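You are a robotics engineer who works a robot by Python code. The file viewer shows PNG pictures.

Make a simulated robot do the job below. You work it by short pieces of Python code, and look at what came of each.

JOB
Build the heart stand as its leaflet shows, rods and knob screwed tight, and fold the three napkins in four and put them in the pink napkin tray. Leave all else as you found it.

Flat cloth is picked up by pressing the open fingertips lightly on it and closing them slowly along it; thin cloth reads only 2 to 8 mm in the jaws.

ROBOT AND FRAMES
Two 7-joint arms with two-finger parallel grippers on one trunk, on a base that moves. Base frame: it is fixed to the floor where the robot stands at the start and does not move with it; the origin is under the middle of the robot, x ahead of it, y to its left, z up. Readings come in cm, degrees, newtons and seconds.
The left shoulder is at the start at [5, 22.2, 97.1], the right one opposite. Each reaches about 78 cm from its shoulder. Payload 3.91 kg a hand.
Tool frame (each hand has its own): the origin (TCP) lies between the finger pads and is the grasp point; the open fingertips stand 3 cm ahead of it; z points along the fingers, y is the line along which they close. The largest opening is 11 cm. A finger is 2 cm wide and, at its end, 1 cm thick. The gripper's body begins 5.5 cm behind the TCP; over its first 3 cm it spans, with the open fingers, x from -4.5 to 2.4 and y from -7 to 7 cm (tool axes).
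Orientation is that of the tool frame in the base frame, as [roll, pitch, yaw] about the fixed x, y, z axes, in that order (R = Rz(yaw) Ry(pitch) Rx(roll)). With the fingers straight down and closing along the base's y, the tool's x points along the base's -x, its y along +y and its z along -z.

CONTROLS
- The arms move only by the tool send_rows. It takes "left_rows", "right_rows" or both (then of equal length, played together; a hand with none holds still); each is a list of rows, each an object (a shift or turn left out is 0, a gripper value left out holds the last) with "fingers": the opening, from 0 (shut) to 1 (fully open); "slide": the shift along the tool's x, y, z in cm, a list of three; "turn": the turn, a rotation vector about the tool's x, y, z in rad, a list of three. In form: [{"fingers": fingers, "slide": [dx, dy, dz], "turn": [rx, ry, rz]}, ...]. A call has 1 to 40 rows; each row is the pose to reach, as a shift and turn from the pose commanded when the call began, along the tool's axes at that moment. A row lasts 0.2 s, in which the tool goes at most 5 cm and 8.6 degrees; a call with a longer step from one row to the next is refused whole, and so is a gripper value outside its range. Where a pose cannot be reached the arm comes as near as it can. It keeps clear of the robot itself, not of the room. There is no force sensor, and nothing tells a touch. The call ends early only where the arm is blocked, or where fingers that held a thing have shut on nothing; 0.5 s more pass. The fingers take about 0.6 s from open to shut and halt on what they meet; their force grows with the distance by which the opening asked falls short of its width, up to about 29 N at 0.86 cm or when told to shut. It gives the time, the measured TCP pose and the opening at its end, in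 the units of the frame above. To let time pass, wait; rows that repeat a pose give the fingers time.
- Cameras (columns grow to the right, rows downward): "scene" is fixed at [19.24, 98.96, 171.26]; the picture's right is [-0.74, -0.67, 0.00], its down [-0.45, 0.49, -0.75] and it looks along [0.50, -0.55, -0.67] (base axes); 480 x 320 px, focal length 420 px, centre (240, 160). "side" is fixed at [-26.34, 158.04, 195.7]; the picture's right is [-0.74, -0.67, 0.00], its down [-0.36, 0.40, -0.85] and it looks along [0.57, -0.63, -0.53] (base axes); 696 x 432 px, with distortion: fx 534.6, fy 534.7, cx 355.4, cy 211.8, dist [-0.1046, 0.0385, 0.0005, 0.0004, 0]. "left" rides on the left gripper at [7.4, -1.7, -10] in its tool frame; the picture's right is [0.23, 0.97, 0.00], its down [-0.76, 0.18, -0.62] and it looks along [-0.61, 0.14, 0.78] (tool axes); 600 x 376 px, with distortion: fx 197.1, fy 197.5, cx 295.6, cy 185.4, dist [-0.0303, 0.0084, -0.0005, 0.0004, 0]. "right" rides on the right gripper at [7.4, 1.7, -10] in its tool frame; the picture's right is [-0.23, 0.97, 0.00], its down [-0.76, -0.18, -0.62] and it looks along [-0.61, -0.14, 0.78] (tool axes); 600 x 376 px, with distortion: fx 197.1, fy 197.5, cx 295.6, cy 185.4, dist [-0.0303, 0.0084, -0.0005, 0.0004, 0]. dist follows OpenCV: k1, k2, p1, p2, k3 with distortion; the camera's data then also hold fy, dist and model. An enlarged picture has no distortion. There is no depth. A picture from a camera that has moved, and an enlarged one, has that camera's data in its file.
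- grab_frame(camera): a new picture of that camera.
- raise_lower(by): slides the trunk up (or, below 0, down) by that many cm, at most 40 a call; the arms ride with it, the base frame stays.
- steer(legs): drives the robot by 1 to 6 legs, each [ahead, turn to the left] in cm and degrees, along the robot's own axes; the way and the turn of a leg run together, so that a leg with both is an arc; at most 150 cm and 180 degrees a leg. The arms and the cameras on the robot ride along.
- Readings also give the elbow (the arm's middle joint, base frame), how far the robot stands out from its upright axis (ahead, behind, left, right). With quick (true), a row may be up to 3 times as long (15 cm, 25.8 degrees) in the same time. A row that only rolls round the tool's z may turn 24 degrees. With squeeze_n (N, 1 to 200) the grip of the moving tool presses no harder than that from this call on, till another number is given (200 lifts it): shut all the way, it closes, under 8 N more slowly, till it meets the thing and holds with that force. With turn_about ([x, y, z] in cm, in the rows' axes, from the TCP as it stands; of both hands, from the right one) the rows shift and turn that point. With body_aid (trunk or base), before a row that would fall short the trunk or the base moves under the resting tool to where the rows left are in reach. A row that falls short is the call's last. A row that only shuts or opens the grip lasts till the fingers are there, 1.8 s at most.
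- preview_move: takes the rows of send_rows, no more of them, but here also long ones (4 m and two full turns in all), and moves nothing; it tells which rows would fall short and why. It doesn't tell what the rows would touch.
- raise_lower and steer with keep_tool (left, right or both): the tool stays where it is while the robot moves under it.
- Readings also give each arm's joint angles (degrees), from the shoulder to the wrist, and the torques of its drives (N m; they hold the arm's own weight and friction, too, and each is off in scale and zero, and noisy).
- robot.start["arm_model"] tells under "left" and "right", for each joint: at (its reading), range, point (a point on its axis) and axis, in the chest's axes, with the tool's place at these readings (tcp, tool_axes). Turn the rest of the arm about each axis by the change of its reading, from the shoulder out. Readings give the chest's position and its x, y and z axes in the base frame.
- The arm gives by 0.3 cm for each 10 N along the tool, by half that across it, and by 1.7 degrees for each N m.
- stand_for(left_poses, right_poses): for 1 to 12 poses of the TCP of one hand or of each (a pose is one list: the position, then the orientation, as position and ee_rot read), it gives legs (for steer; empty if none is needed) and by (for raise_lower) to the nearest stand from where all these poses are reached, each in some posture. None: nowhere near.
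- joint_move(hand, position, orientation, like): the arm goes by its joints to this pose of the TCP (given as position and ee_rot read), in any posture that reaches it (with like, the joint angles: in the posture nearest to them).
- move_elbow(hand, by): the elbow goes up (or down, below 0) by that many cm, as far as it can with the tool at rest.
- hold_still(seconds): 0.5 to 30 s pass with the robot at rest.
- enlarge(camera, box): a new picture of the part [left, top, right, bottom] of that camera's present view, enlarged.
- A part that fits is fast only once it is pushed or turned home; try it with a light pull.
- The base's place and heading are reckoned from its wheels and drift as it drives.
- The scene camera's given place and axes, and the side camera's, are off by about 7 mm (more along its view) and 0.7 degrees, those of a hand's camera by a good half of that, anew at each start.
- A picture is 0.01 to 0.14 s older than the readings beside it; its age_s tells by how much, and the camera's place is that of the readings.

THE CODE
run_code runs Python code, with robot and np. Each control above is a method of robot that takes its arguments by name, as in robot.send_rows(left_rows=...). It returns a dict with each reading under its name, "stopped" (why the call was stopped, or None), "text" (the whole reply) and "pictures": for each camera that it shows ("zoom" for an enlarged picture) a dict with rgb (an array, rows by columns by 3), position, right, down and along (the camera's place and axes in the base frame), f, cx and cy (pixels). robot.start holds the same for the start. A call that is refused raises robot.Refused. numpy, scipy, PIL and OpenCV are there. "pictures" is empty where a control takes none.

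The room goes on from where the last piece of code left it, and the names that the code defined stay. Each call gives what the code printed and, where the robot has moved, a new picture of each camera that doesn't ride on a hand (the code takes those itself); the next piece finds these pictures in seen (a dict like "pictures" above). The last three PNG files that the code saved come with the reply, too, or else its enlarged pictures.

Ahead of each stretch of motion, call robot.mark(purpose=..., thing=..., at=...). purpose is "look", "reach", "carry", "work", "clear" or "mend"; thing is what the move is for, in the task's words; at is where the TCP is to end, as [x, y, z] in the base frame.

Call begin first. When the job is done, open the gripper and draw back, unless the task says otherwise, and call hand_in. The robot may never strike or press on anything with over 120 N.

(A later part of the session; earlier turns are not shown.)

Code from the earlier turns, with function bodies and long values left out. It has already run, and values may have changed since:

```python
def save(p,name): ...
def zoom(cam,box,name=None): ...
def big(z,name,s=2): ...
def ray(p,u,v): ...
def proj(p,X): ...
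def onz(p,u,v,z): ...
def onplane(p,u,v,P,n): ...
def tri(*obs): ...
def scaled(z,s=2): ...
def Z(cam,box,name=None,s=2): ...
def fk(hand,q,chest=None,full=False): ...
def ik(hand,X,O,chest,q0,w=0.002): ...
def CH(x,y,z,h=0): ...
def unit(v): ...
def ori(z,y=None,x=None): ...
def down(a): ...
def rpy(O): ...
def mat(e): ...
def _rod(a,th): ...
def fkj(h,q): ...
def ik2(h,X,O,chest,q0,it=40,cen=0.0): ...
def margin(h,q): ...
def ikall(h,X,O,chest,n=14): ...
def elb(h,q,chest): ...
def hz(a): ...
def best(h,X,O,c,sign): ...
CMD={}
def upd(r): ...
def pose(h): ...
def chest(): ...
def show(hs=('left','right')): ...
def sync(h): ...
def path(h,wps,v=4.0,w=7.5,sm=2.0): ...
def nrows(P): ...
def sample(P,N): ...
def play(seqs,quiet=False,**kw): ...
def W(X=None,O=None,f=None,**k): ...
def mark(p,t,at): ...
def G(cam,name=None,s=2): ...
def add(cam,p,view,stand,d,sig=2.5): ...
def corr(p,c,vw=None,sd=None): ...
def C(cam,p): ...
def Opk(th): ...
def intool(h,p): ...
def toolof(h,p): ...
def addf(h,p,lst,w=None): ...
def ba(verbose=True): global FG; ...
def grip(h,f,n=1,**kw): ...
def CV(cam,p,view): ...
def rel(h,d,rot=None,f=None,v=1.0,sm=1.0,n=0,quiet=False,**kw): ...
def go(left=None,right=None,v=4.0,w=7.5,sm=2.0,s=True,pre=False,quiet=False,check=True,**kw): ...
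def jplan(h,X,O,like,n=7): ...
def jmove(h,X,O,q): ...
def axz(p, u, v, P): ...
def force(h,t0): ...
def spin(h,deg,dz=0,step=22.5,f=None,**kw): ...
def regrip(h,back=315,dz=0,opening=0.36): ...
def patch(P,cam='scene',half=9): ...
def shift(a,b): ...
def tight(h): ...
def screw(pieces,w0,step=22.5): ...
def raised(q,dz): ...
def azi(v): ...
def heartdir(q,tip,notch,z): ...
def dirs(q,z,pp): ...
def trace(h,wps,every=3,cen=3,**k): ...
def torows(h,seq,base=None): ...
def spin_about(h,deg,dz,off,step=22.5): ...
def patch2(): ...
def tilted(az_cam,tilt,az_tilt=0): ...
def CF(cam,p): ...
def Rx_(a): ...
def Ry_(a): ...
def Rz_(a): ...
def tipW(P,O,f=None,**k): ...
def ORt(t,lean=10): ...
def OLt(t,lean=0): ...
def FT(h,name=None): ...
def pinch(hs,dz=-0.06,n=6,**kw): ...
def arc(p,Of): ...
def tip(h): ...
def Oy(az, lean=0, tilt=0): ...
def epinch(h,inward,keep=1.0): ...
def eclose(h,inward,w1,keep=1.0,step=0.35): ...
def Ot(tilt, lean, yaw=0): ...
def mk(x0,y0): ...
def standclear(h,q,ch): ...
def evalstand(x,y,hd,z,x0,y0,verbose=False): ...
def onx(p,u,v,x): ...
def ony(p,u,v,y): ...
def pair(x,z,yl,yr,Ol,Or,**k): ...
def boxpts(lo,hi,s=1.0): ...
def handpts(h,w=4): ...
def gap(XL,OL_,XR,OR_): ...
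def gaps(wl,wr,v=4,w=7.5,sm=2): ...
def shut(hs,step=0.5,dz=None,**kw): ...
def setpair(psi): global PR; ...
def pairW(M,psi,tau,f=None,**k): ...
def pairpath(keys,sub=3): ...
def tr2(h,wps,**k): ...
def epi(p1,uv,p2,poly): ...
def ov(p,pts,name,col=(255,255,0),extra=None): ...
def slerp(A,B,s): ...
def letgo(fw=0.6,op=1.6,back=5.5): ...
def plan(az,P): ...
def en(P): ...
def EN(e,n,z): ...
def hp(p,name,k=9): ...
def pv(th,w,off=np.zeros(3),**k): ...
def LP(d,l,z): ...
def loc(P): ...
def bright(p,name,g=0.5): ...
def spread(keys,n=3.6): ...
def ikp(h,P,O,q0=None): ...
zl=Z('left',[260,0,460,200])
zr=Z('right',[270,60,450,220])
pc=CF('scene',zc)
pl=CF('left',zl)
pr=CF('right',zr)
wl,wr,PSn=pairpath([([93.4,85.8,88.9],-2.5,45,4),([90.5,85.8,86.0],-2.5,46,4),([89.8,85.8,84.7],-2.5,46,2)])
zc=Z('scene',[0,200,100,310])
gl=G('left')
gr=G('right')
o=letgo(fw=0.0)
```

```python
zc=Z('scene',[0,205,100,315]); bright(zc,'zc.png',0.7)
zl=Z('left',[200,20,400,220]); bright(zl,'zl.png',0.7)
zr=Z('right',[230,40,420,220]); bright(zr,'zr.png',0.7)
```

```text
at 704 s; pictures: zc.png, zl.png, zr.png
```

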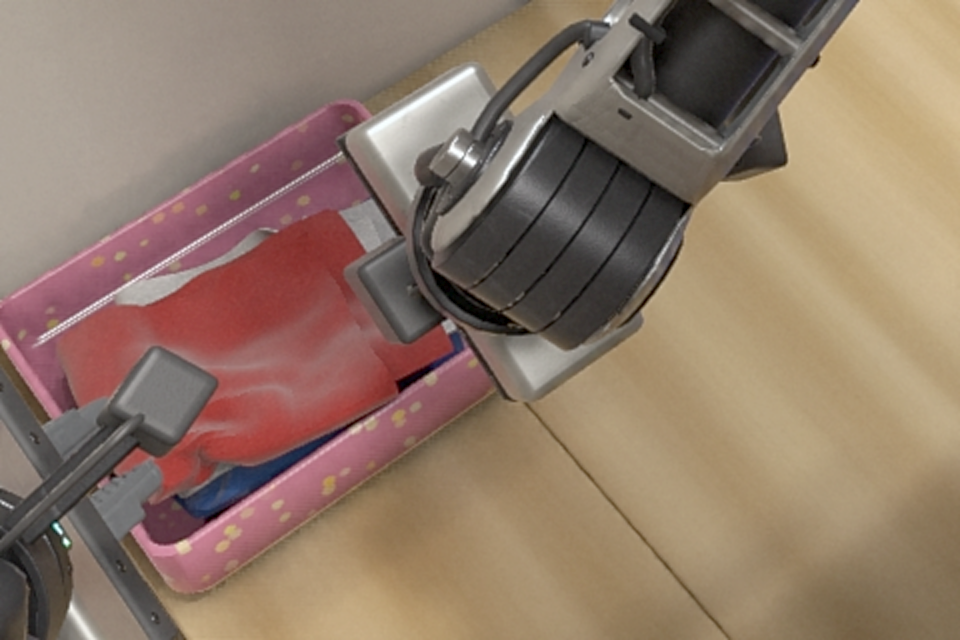

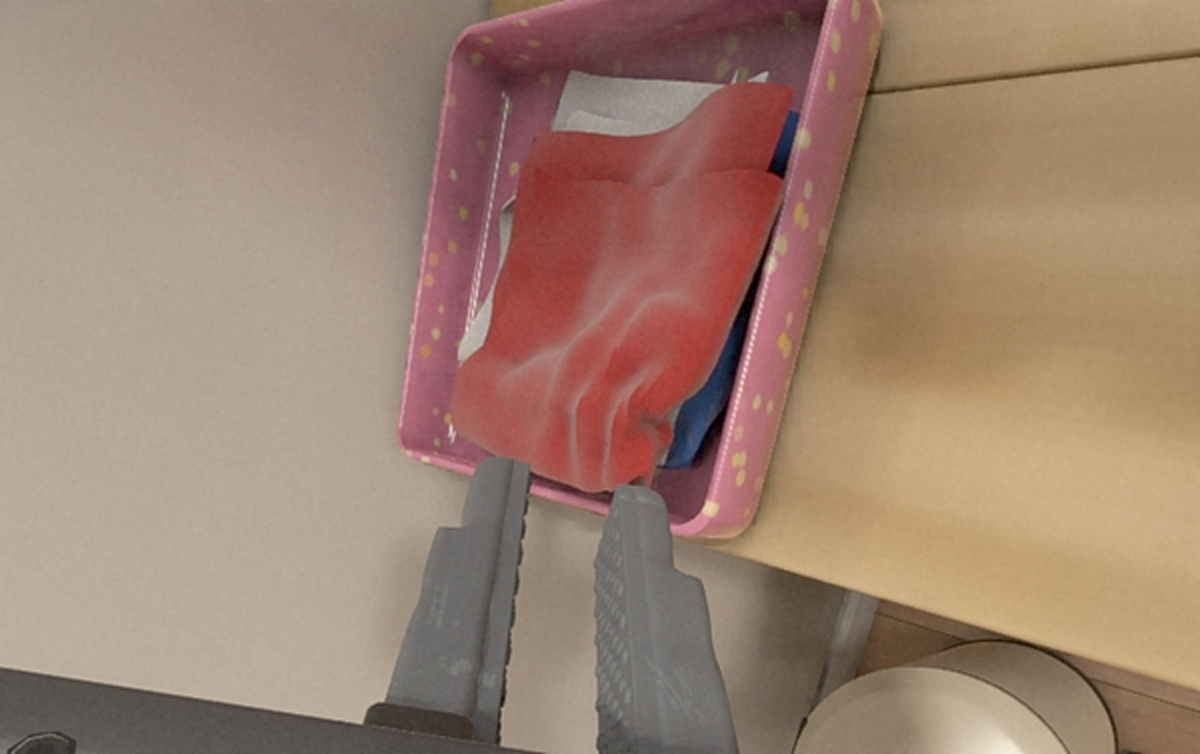

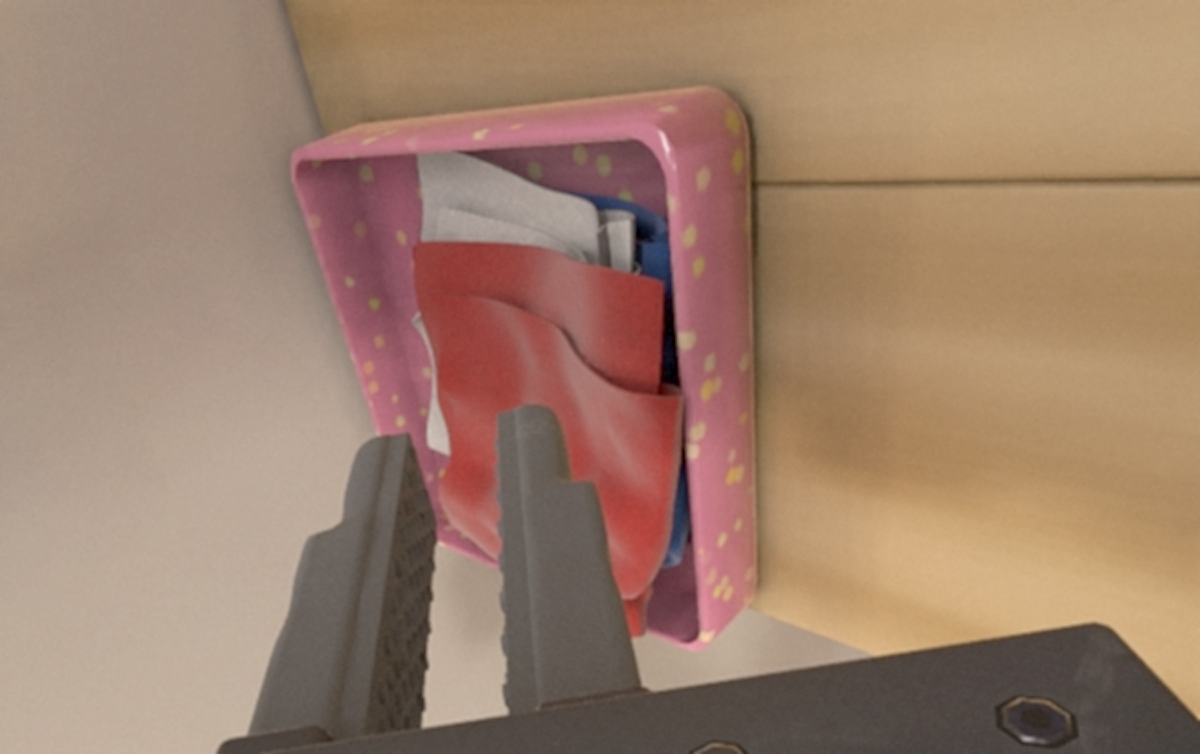

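```python
pc=CF('scene',zc); pl=CF('left',zl); pr=CF('right',zr)
print('C',tri((pl,535,138),(pr,415,243),(pc,333,209)))
print('B',tri((pl,522,172),(pr,418,290)))
print('inner fold end',tri((pl,793,88),(pr,663,281)))
print('outer fold end',tri((pl,783,180),(pr,682,398),(pc,398,397)))
print('junction',tri((pl,650,487),(pr,640,635)), tri((pl,650,487),(pc,160,500)))
print('far crease end',tri((pl,453,415),(pc,58,345)))
print('hump',tri((pl,690,300),(pc,300,400)))
print('tray corners',tri((pl,465,45),(pr,302,162),(pc,345,108)),tri((pl,690,525),(pr,695,640),(pc,165,548)))
a=Z('side',[180,250,280,320]); bright(a,'zs.png',0.7)
```

```text
C (array([98.93, 80.33, 82.04]), array([0.07, 0.03, 0.09]))
B (array([98.84, 81.84, 82.58]), array([0., 0.]))
inner fold end (array([87.21, 80.93, 83.34]), array([0.01, 0.01]))
outer fold end (array([86.41, 83.76, 84.08]), array([0.08, 0.01, 0.09]))
junction (array([88.64, 92.75, 84.76]), array([0.13, 0.13])) (array([88.15, 92.76, 85.23]), array([0.01, 0.01]))
far crease end (array([99.5 , 91.76, 83.78]), array([0.28, 0.28]))
hump (array([89.26, 86.69, 83.71]), array([0.21, 0.21]))
tray corners (array([102.59,  77.09,  83.23]), array([0.05, 0.03, 0.05])) (array([87.58, 93.64, 83.33]), array([0.13, 0.02, 0.12]))
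at 704 s; pictures: zs.png
```

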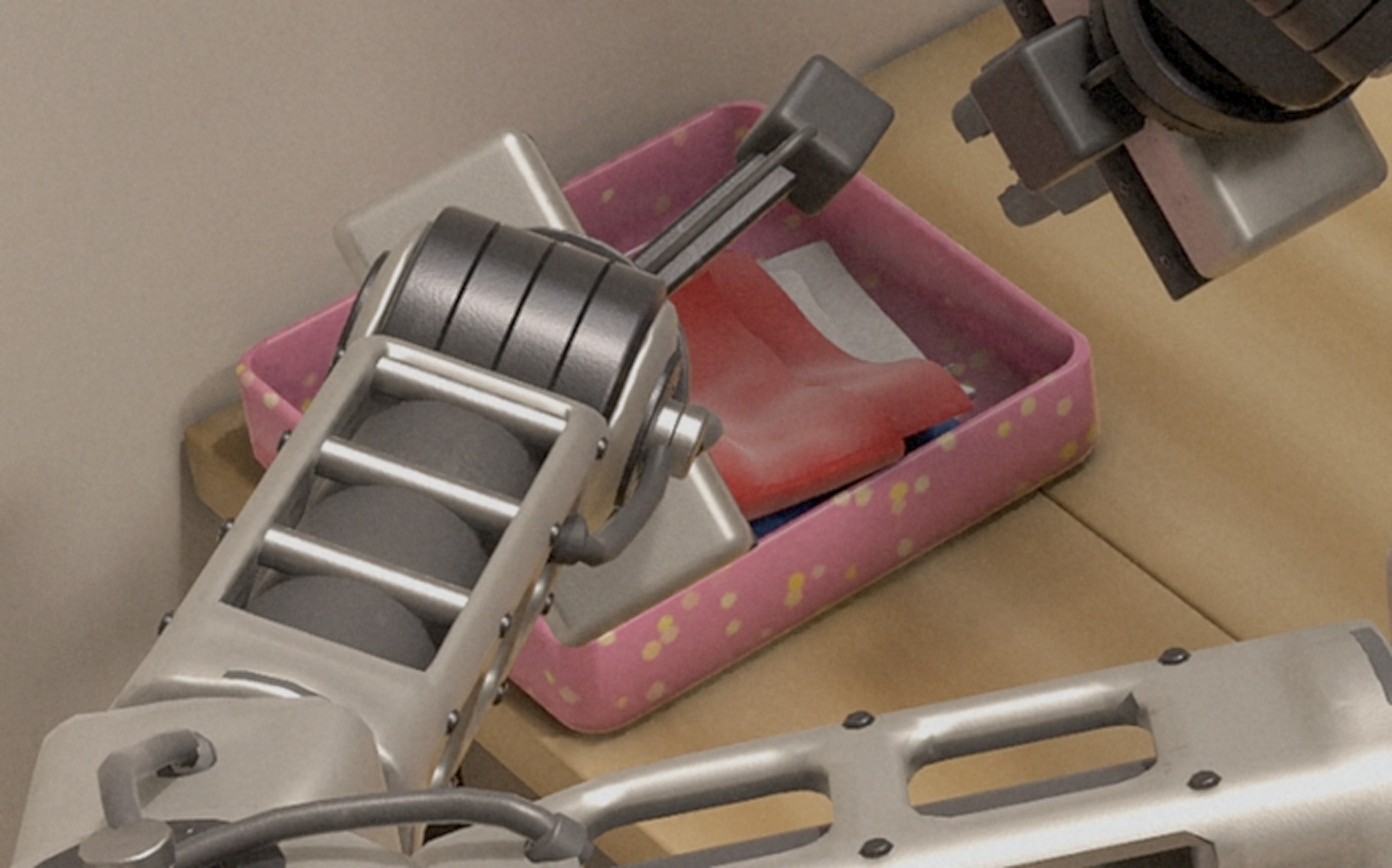

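```python
zl2=Z('left',[240,100,340,190]); bright(zl2,'zl.png',0.7)
zc2=Z('scene',[0,250,60,310]); bright(zc2,'zc.png',0.7)
zr2=Z('right',[260,130,360,210]); bright(zr2,'zr.png',0.7)
```

```text
at 704 s; pictures: zl.png, zc.png, zr.png
```

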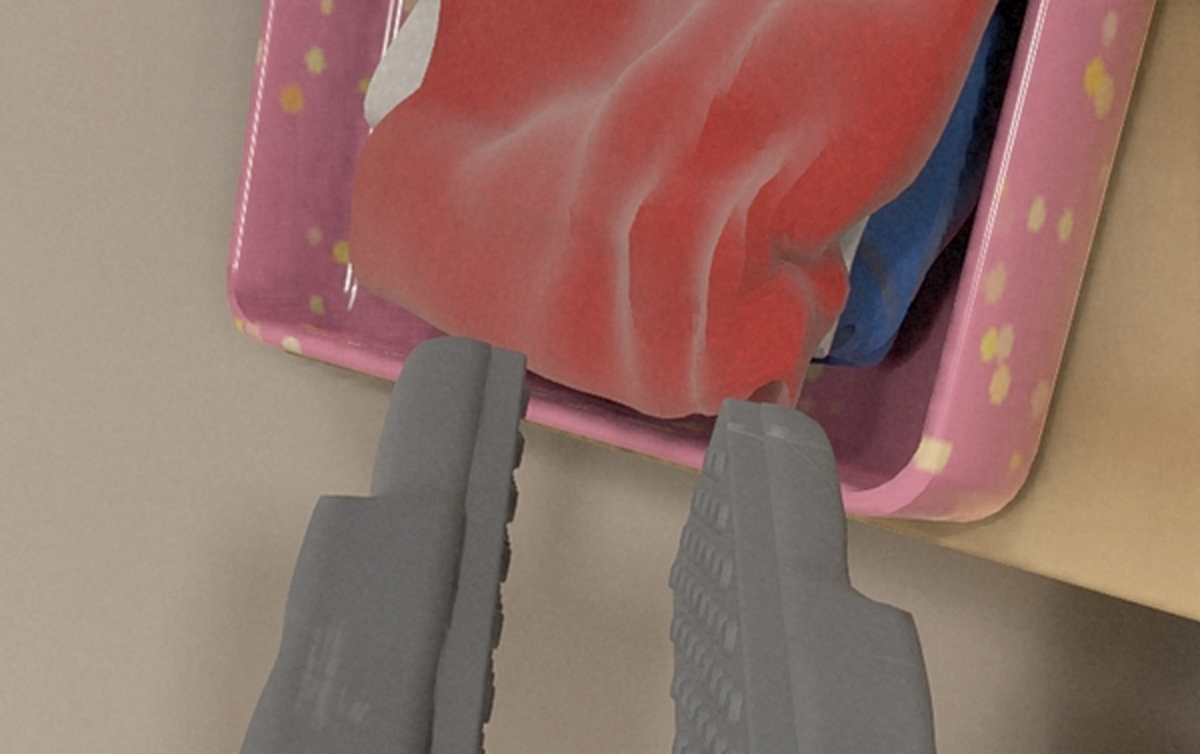

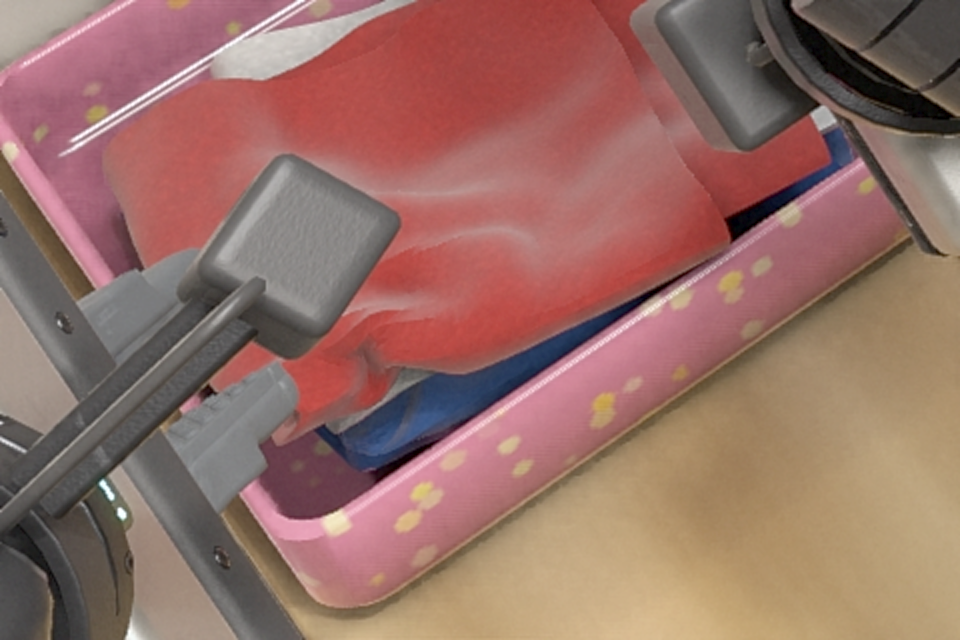

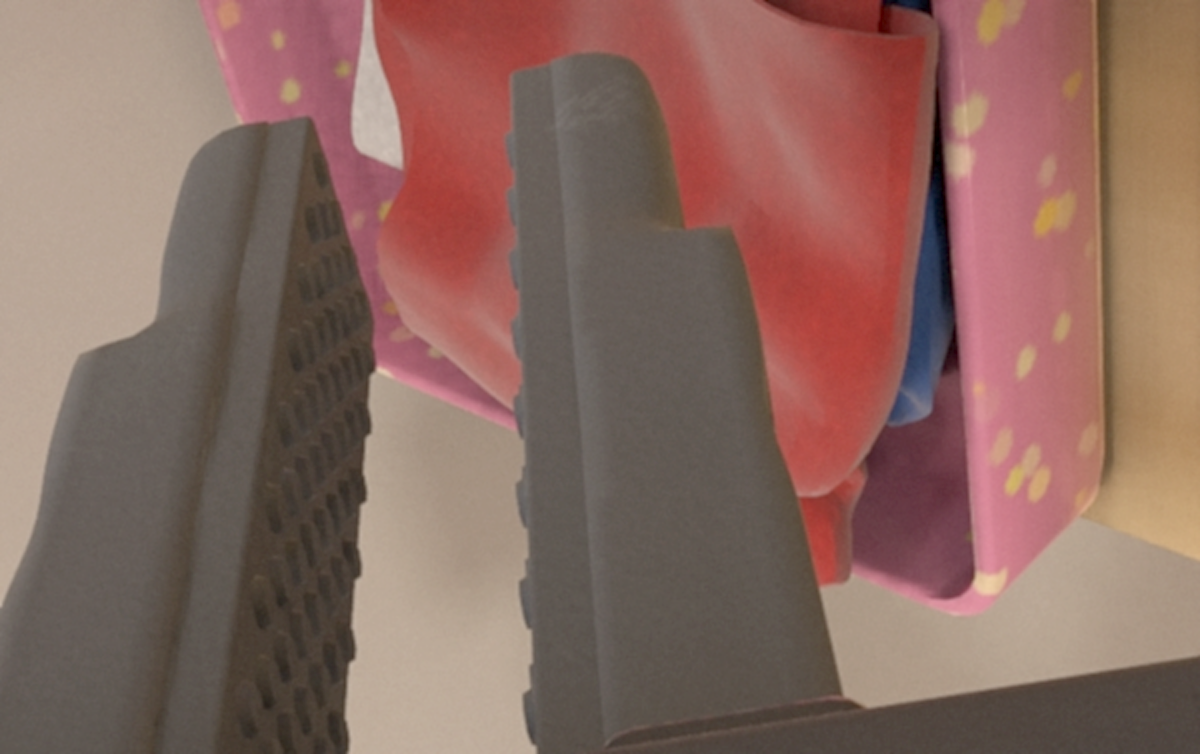

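```python
pl2=CF('left',zl2); pc2=CF('scene',zc2); pr2=CF('right',zr2)
lpoly=[(995,0),(975,50),(945,120),(915,180),(870,212),(840,235)]
spoly=[(730,240),(680,270),(620,298),(560,330),(510,355),(470,370),(430,372),(390,368)]
for uv in [(937,30),(925,150),(910,300),(890,410),(860,465),(830,493),(800,497)]:
    print(uv,epi(pr2,uv,pl2,lpoly),epi(pr2,uv,pc2,spoly))
print(tri((pr2,848,580),(pc2,277,442)), tri((pr2,866,470),(pl2,848,285),(pc2,385,395)))
```

```text
(937, 30) (array([90.49, 86.76, 78.72]), np.float64(0.0), array([969.,  64.])) (array([86.46, 83.69, 84.03]), np.float64(0.04), array([730., 240.]))
(925, 150) (array([89.57, 87.74, 80.5 ]), np.float64(0.0), array([952., 103.])) (array([86.73, 85.3 , 84.09]), np.float64(0.0), array([659., 280.]))
(910, 300) (array([88.25, 88.65, 82.9 ]), np.float64(0.0), array([938., 134.])) (array([87.33, 87.73, 84.01]), np.float64(0.0), array([546., 337.]))
(890, 410) (array([87.78, 89.58, 84.2 ]), np.float64(0.0), array([906., 187.])) (array([87.63, 89.42, 84.38]), np.float64(0.0), array([463., 370.]))
(860, 465) (array([87.84, 90.09, 84.93]), np.float64(0.0), array([867., 214.])) (array([87.86, 90.1 , 84.92]), np.float64(0.0), array([420., 371.]))
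(830, 493) (array([88.04, 90.41, 85.3 ]), np.float64(0.08), array([840., 235.])) (array([88.2 , 90.53, 85.21]), np.float64(0.02), array([390., 368.]))
(800, 497) (array([88.13, 90.38, 85.53]), np.float64(0.28), array([840., 235.])) (array([88.33, 90.51, 85.39]), np.float64(0.23), array([390., 368.]))
(array([88.85, 93.  , 84.52]), array([0.02, 0.02])) (array([88.43, 90.92, 84.18]), array([0.01, 0.07, 0.07]))
at 704 s; pictures: none, as the robot has not moved
```

```python
OP=Ot(16,8,-2.5)
wl=[tipW([88.6,90.6,88.0],OP,0.6/11,n=5),tipW([89.0,90.3,85.0],OP,n=2),tipW([89.4,90.2,82.7],OP,n=3),tipW([89.4,90.2,82.69],OP,n=1.5),tipW([88.9,90.4,86.0],OP,n=2.5),tipW([86,91,91],OP,n=2.5)]
wr=[tipW([76,66,96],Ot(28,0,-2.5),5/11,n=6),tipW([70,60,99],Ot(10,0,-2.5),9/11,n=6),tipW([69.5,59.5,99.2],Ot(8,0,-2.5),9/11,n=4.5)]
gaps(wl,wr,sm=1); tr2('right',wr); trace('left',wl,sm=1)
mark('work','pat the folded red napkin flat in the tray',list(np.array([89.4,90.2,82.7])-3*OP[:,2]))
r=go(left=wl,right=wr,sm=1)
```

```text
gaps [np.float64(4.6), np.float64(5.6), np.float64(6.7), np.float64(8.6), np.float64(10.9), np.float64(13.5), np.float64(15.6), np.float64(17.1), np.float64(18.6), np.float64(20.1), np.float64(21.5), np.float64(22.7), np.float64(23.3), np.float64(23.1), np.float64(22.7), np.float64(22.1), np.float64(21.7), np.float64(21.5)]
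right stand clearance 16.5 end q [ 117.   49. -104.  126.  100.  -84.  -10.] 0.0
1 [83.63 94.52 94.24] [  92.   58. -105.  109. -114.   32.  -41.] 0.0 [ 52. 122. 114.]
4 [86.31 92.29 92.06] [  94.   42. -105.   94.  -98.   51.  -44.] 0.0 [ 58. 117. 115.]
7 [88.06 90.86 88.9 ] [  91.   31. -105.   79.  -92.   59.  -47.] 0.0 [ 62. 112. 114.]
10 [88.5  90.68 86.15] [  87.   30. -104.   76.  -94.   57.  -48.] 0.0 [ 62. 111. 112.]
13 [88.47 90.7  86.39] [  87.   30. -103.   76.  -94.   58.  -48.] 0.0 [ 62. 111. 112.]
16 [86.88 91.11 90.97] [  91.   34. -101.   84.  -94.   63.  -45.] 0.0 [ 61. 113. 114.]
18 [85.2  91.45 93.86] [  94.   37. -100.   90.  -93.   66.  -43.] 0.0 [ 60. 115. 115.]
left [85.22, 91.44, 93.84] [-163.8, -7.5, -94.5] w 0.54 q [99.1, 36.4, -106.9, 89.8, -89.3, 62.0, -42.4] tq [14.0, 0.06, 5.07, -2.35, -0.01, -0.35, -0.11] elb [59.9, 114.2, 117.4]
right [68.98, 59.6, 102.02] [-171.7, -0.2, -92.5] w 8.91 q [122.9, 47.8, -111.7, 126.7, 101.3, -79.0, -10.1] tq [7.68, -3.34, 5.09, -1.98, -0.03, -0.11, -0.05] elb [57.5, 32.6, 125.0]
t 708.1 stopped None base [32.07, 74.83, 2.7] chest [32.04, 74.4, 113.97]
left err [ 0.02 -0.01 -0.02] [ 0.18 -0.07  0.23]
right err [-0.1   0.08 -0.15] [-0.21 -0.29  0.  ]
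at 708 s; pictures: scene, side
```

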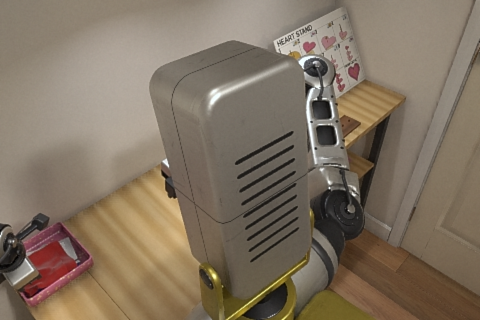

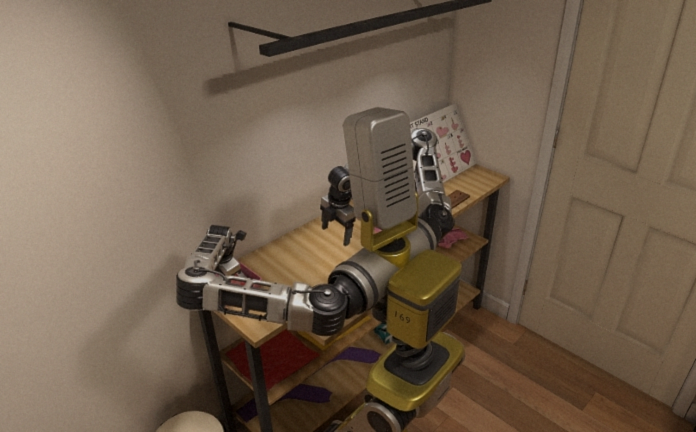

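```python
zc=Z('scene',[0,210,100,315]); bright(zc,'zc.png',0.7)
zl=Z('left',[100,20,360,230]); bright(zl,'zl.png',0.7)
zs=Z('side',[180,250,280,320]); bright(zs,'zs.png',0.7)
```

```text
at 708 s; pictures: zc.png, zl.png, zs.png
```

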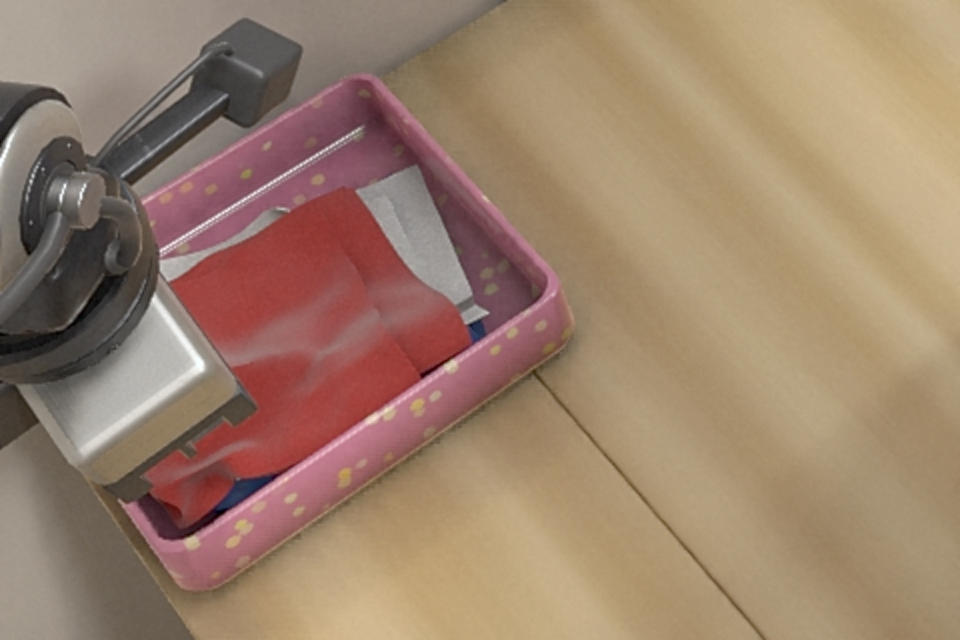

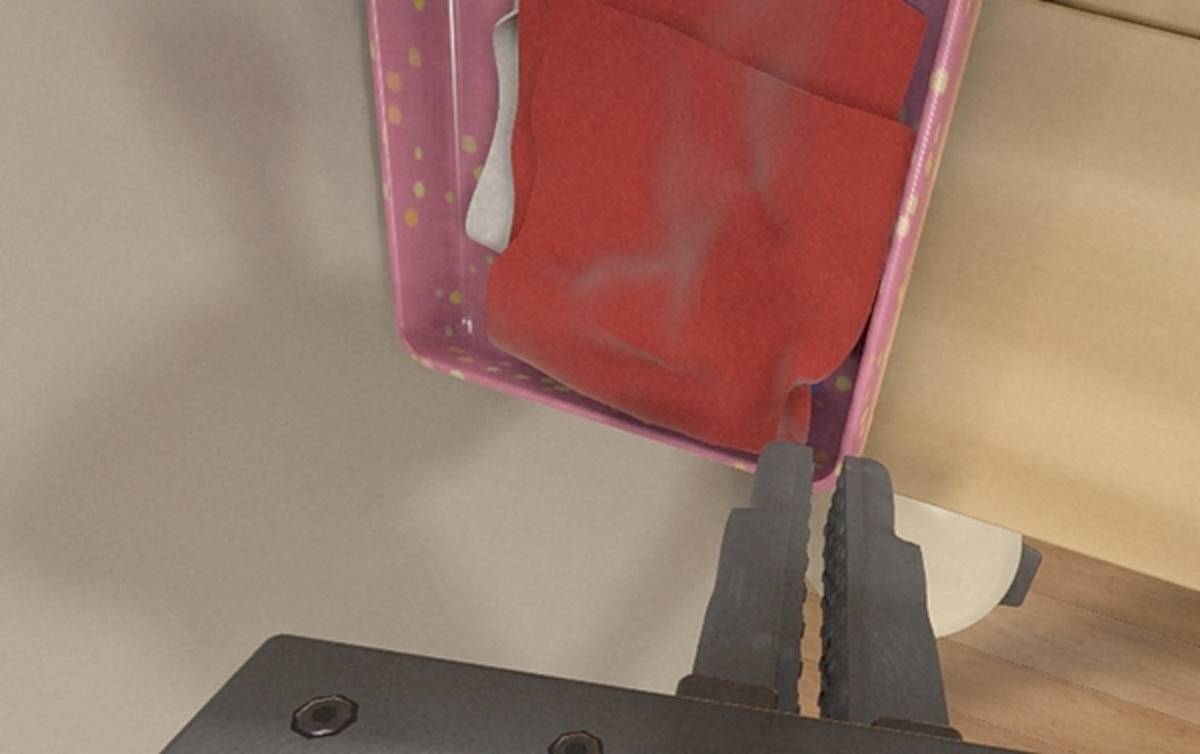

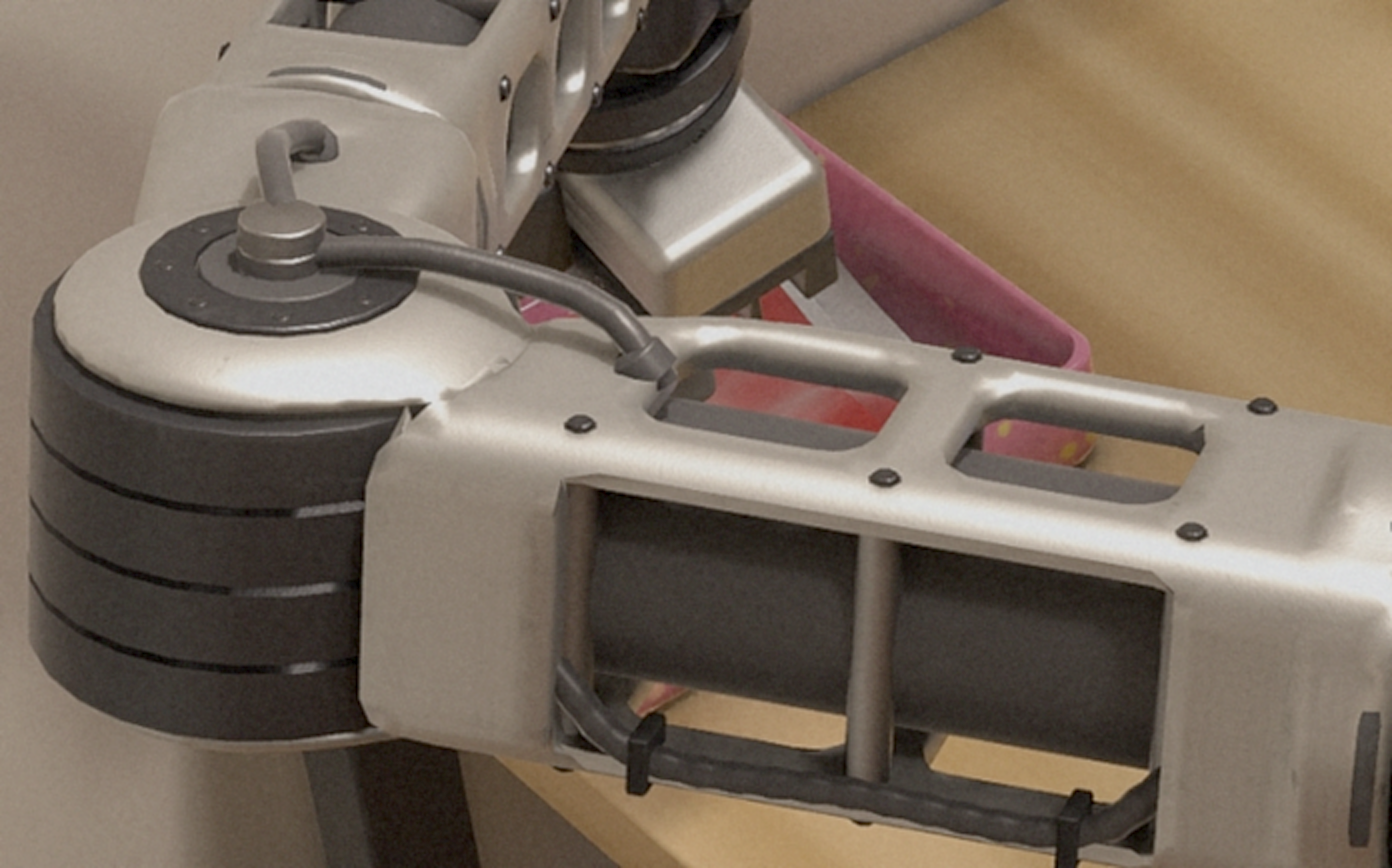

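```python
pl=CF('left',zl); pc=CF('scene',zc)
print('outer fold end',tri((pl,915,127),(pc,420,378)),'junction',tri((pl,808,443),(pc,184,528)),'notch',tri((pl,797,384),(pc,232,478)))
wl=[tipW([79,91,97],Ot(12,5,-2.5),5/11,n=4),tipW([70,90,100],Ot(6,0,-2.5),9/11,n=4)]
trace('left',wl)
mark('clear','red napkin',[69.7,90,103])
r=go(left=wl)
```

```text
outer fold end (array([86.8 , 83.48, 83.72]), array([0.02, 0.02])) junction (array([88.37, 92.85, 82.63]), array([0.06, 0.06])) notch (array([88.89, 90.73, 82.96]), array([0.14, 0.14]))
1 [84.75 91.43 94.26] [  99.   37. -106.   91.  -89.   63.  -42.] 0.0 [ 60. 114. 118.]
4 [80.1  91.33 98.4 ] [ 105.   41. -104.  101.  -87.   71.  -36.] 0.0 [ 58. 116. 120.]
7 [ 74.04  90.65 101.45] [ 111.   43. -103.  112.  -82.   80.  -28.] 0.0 [ 57. 117. 122.]
10 [ 69.69  90.01 102.98] [ 114.   43. -102.  118.  -78.   84.  -22.] 0.0 [ 56. 117. 123.]
left [69.62, 90.04, 102.97] [-173.7, -0.3, -92.3] w 9.03 q [116.0, 42.7, -103.5, 118.8, -76.9, 82.5, -21.6] tq [11.23, -0.58, 4.36, -3.54, -0.02, -0.04, -0.11] elb [56.0, 116.6, 123.6]
t 710.5 stopped None base [32.07, 74.83, 2.7] chest [32.03, 74.39, 113.88]
left err [-0.07  0.03 -0.01] [-0.31 -0.29  0.2 ]
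at 711 s; pictures: scene, side
```

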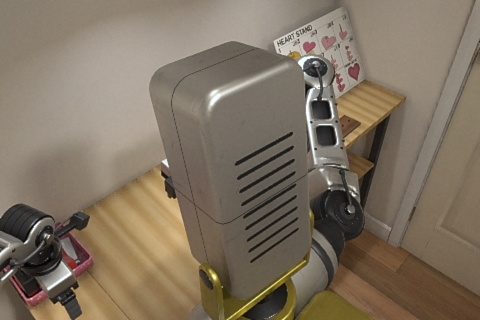

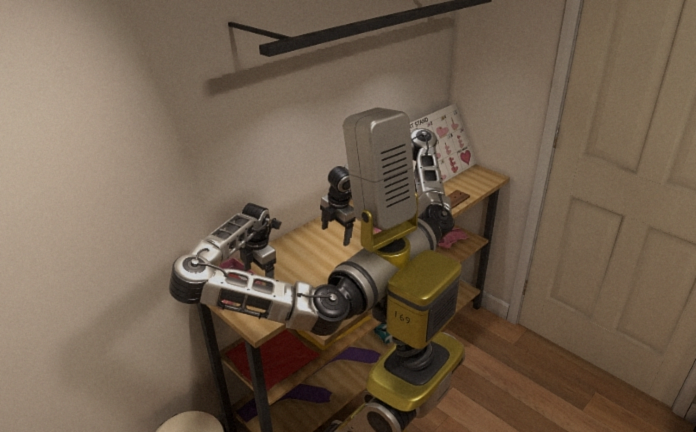

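```python
zc=Z('scene',[0,210,110,315]); bright(zc,'zc.png',0.7)
gl=G('left'); bright(gl,'gl.png',0.7)
zs=Z('side',[330,90,530,250]); bright(zs,'zs.png',0.7)
```

```text
at 711 s; pictures: zc.png, gl.png, zs.png
```

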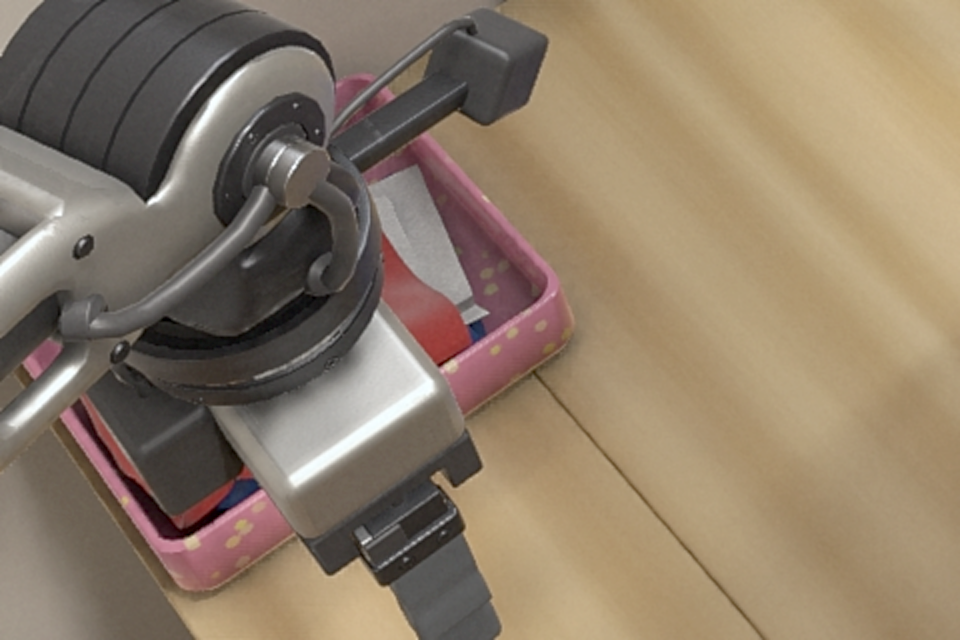

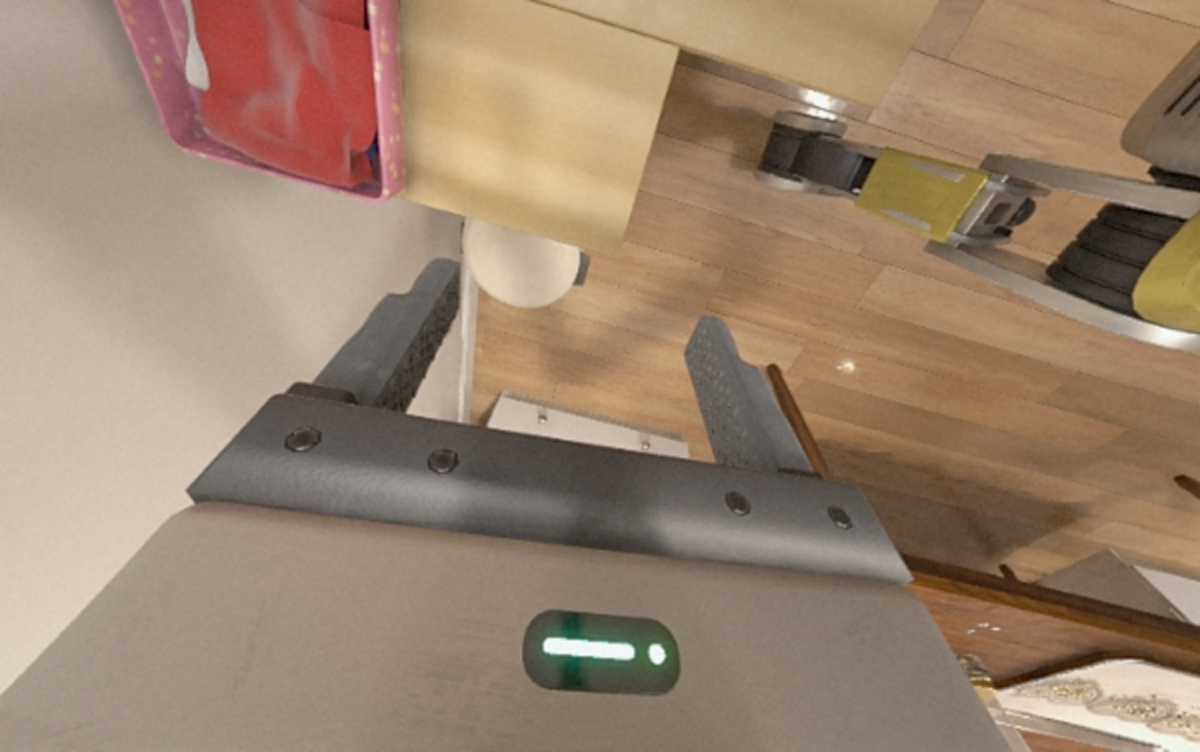

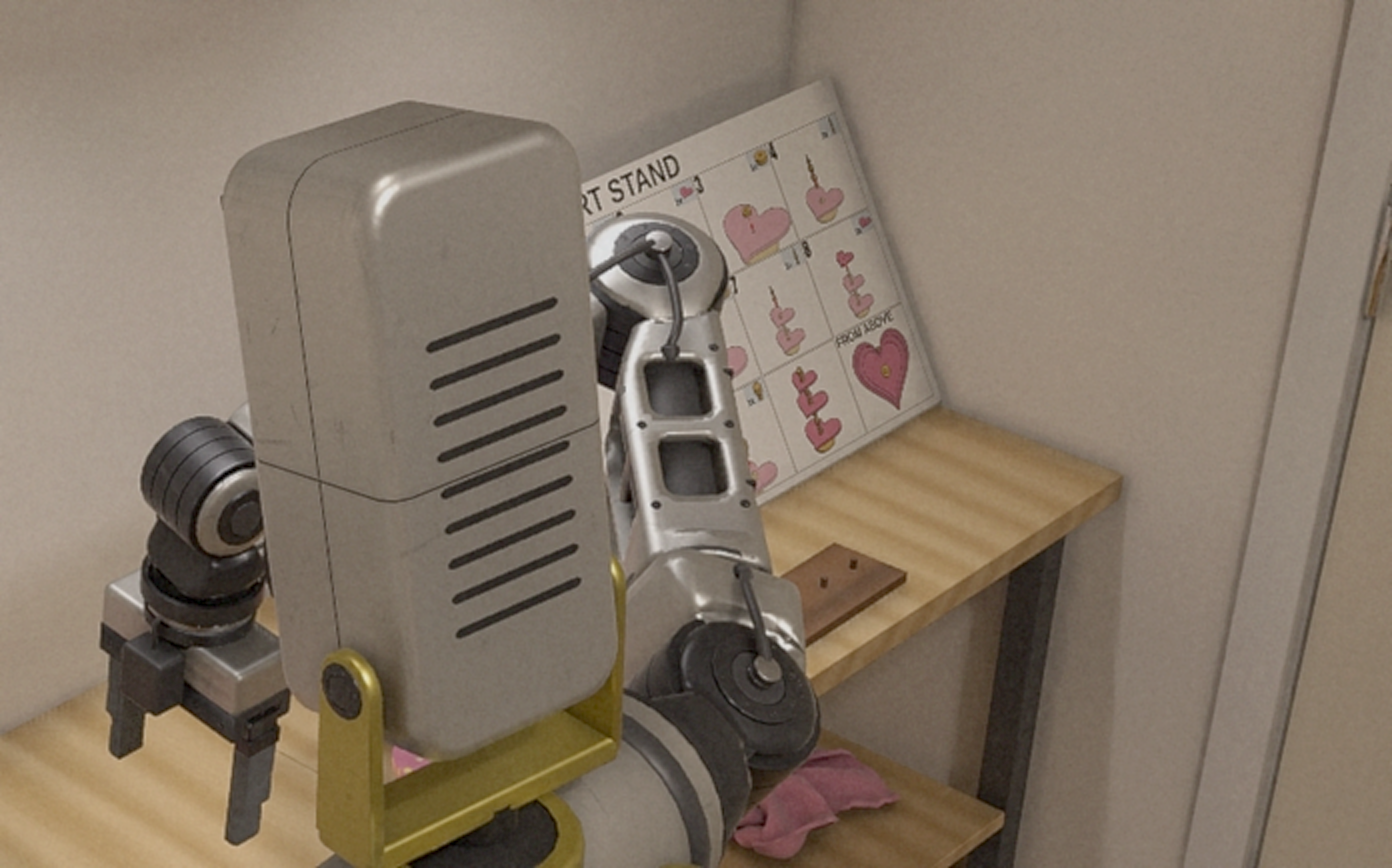

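Request:
hand_in()

```text
Handed in.
```

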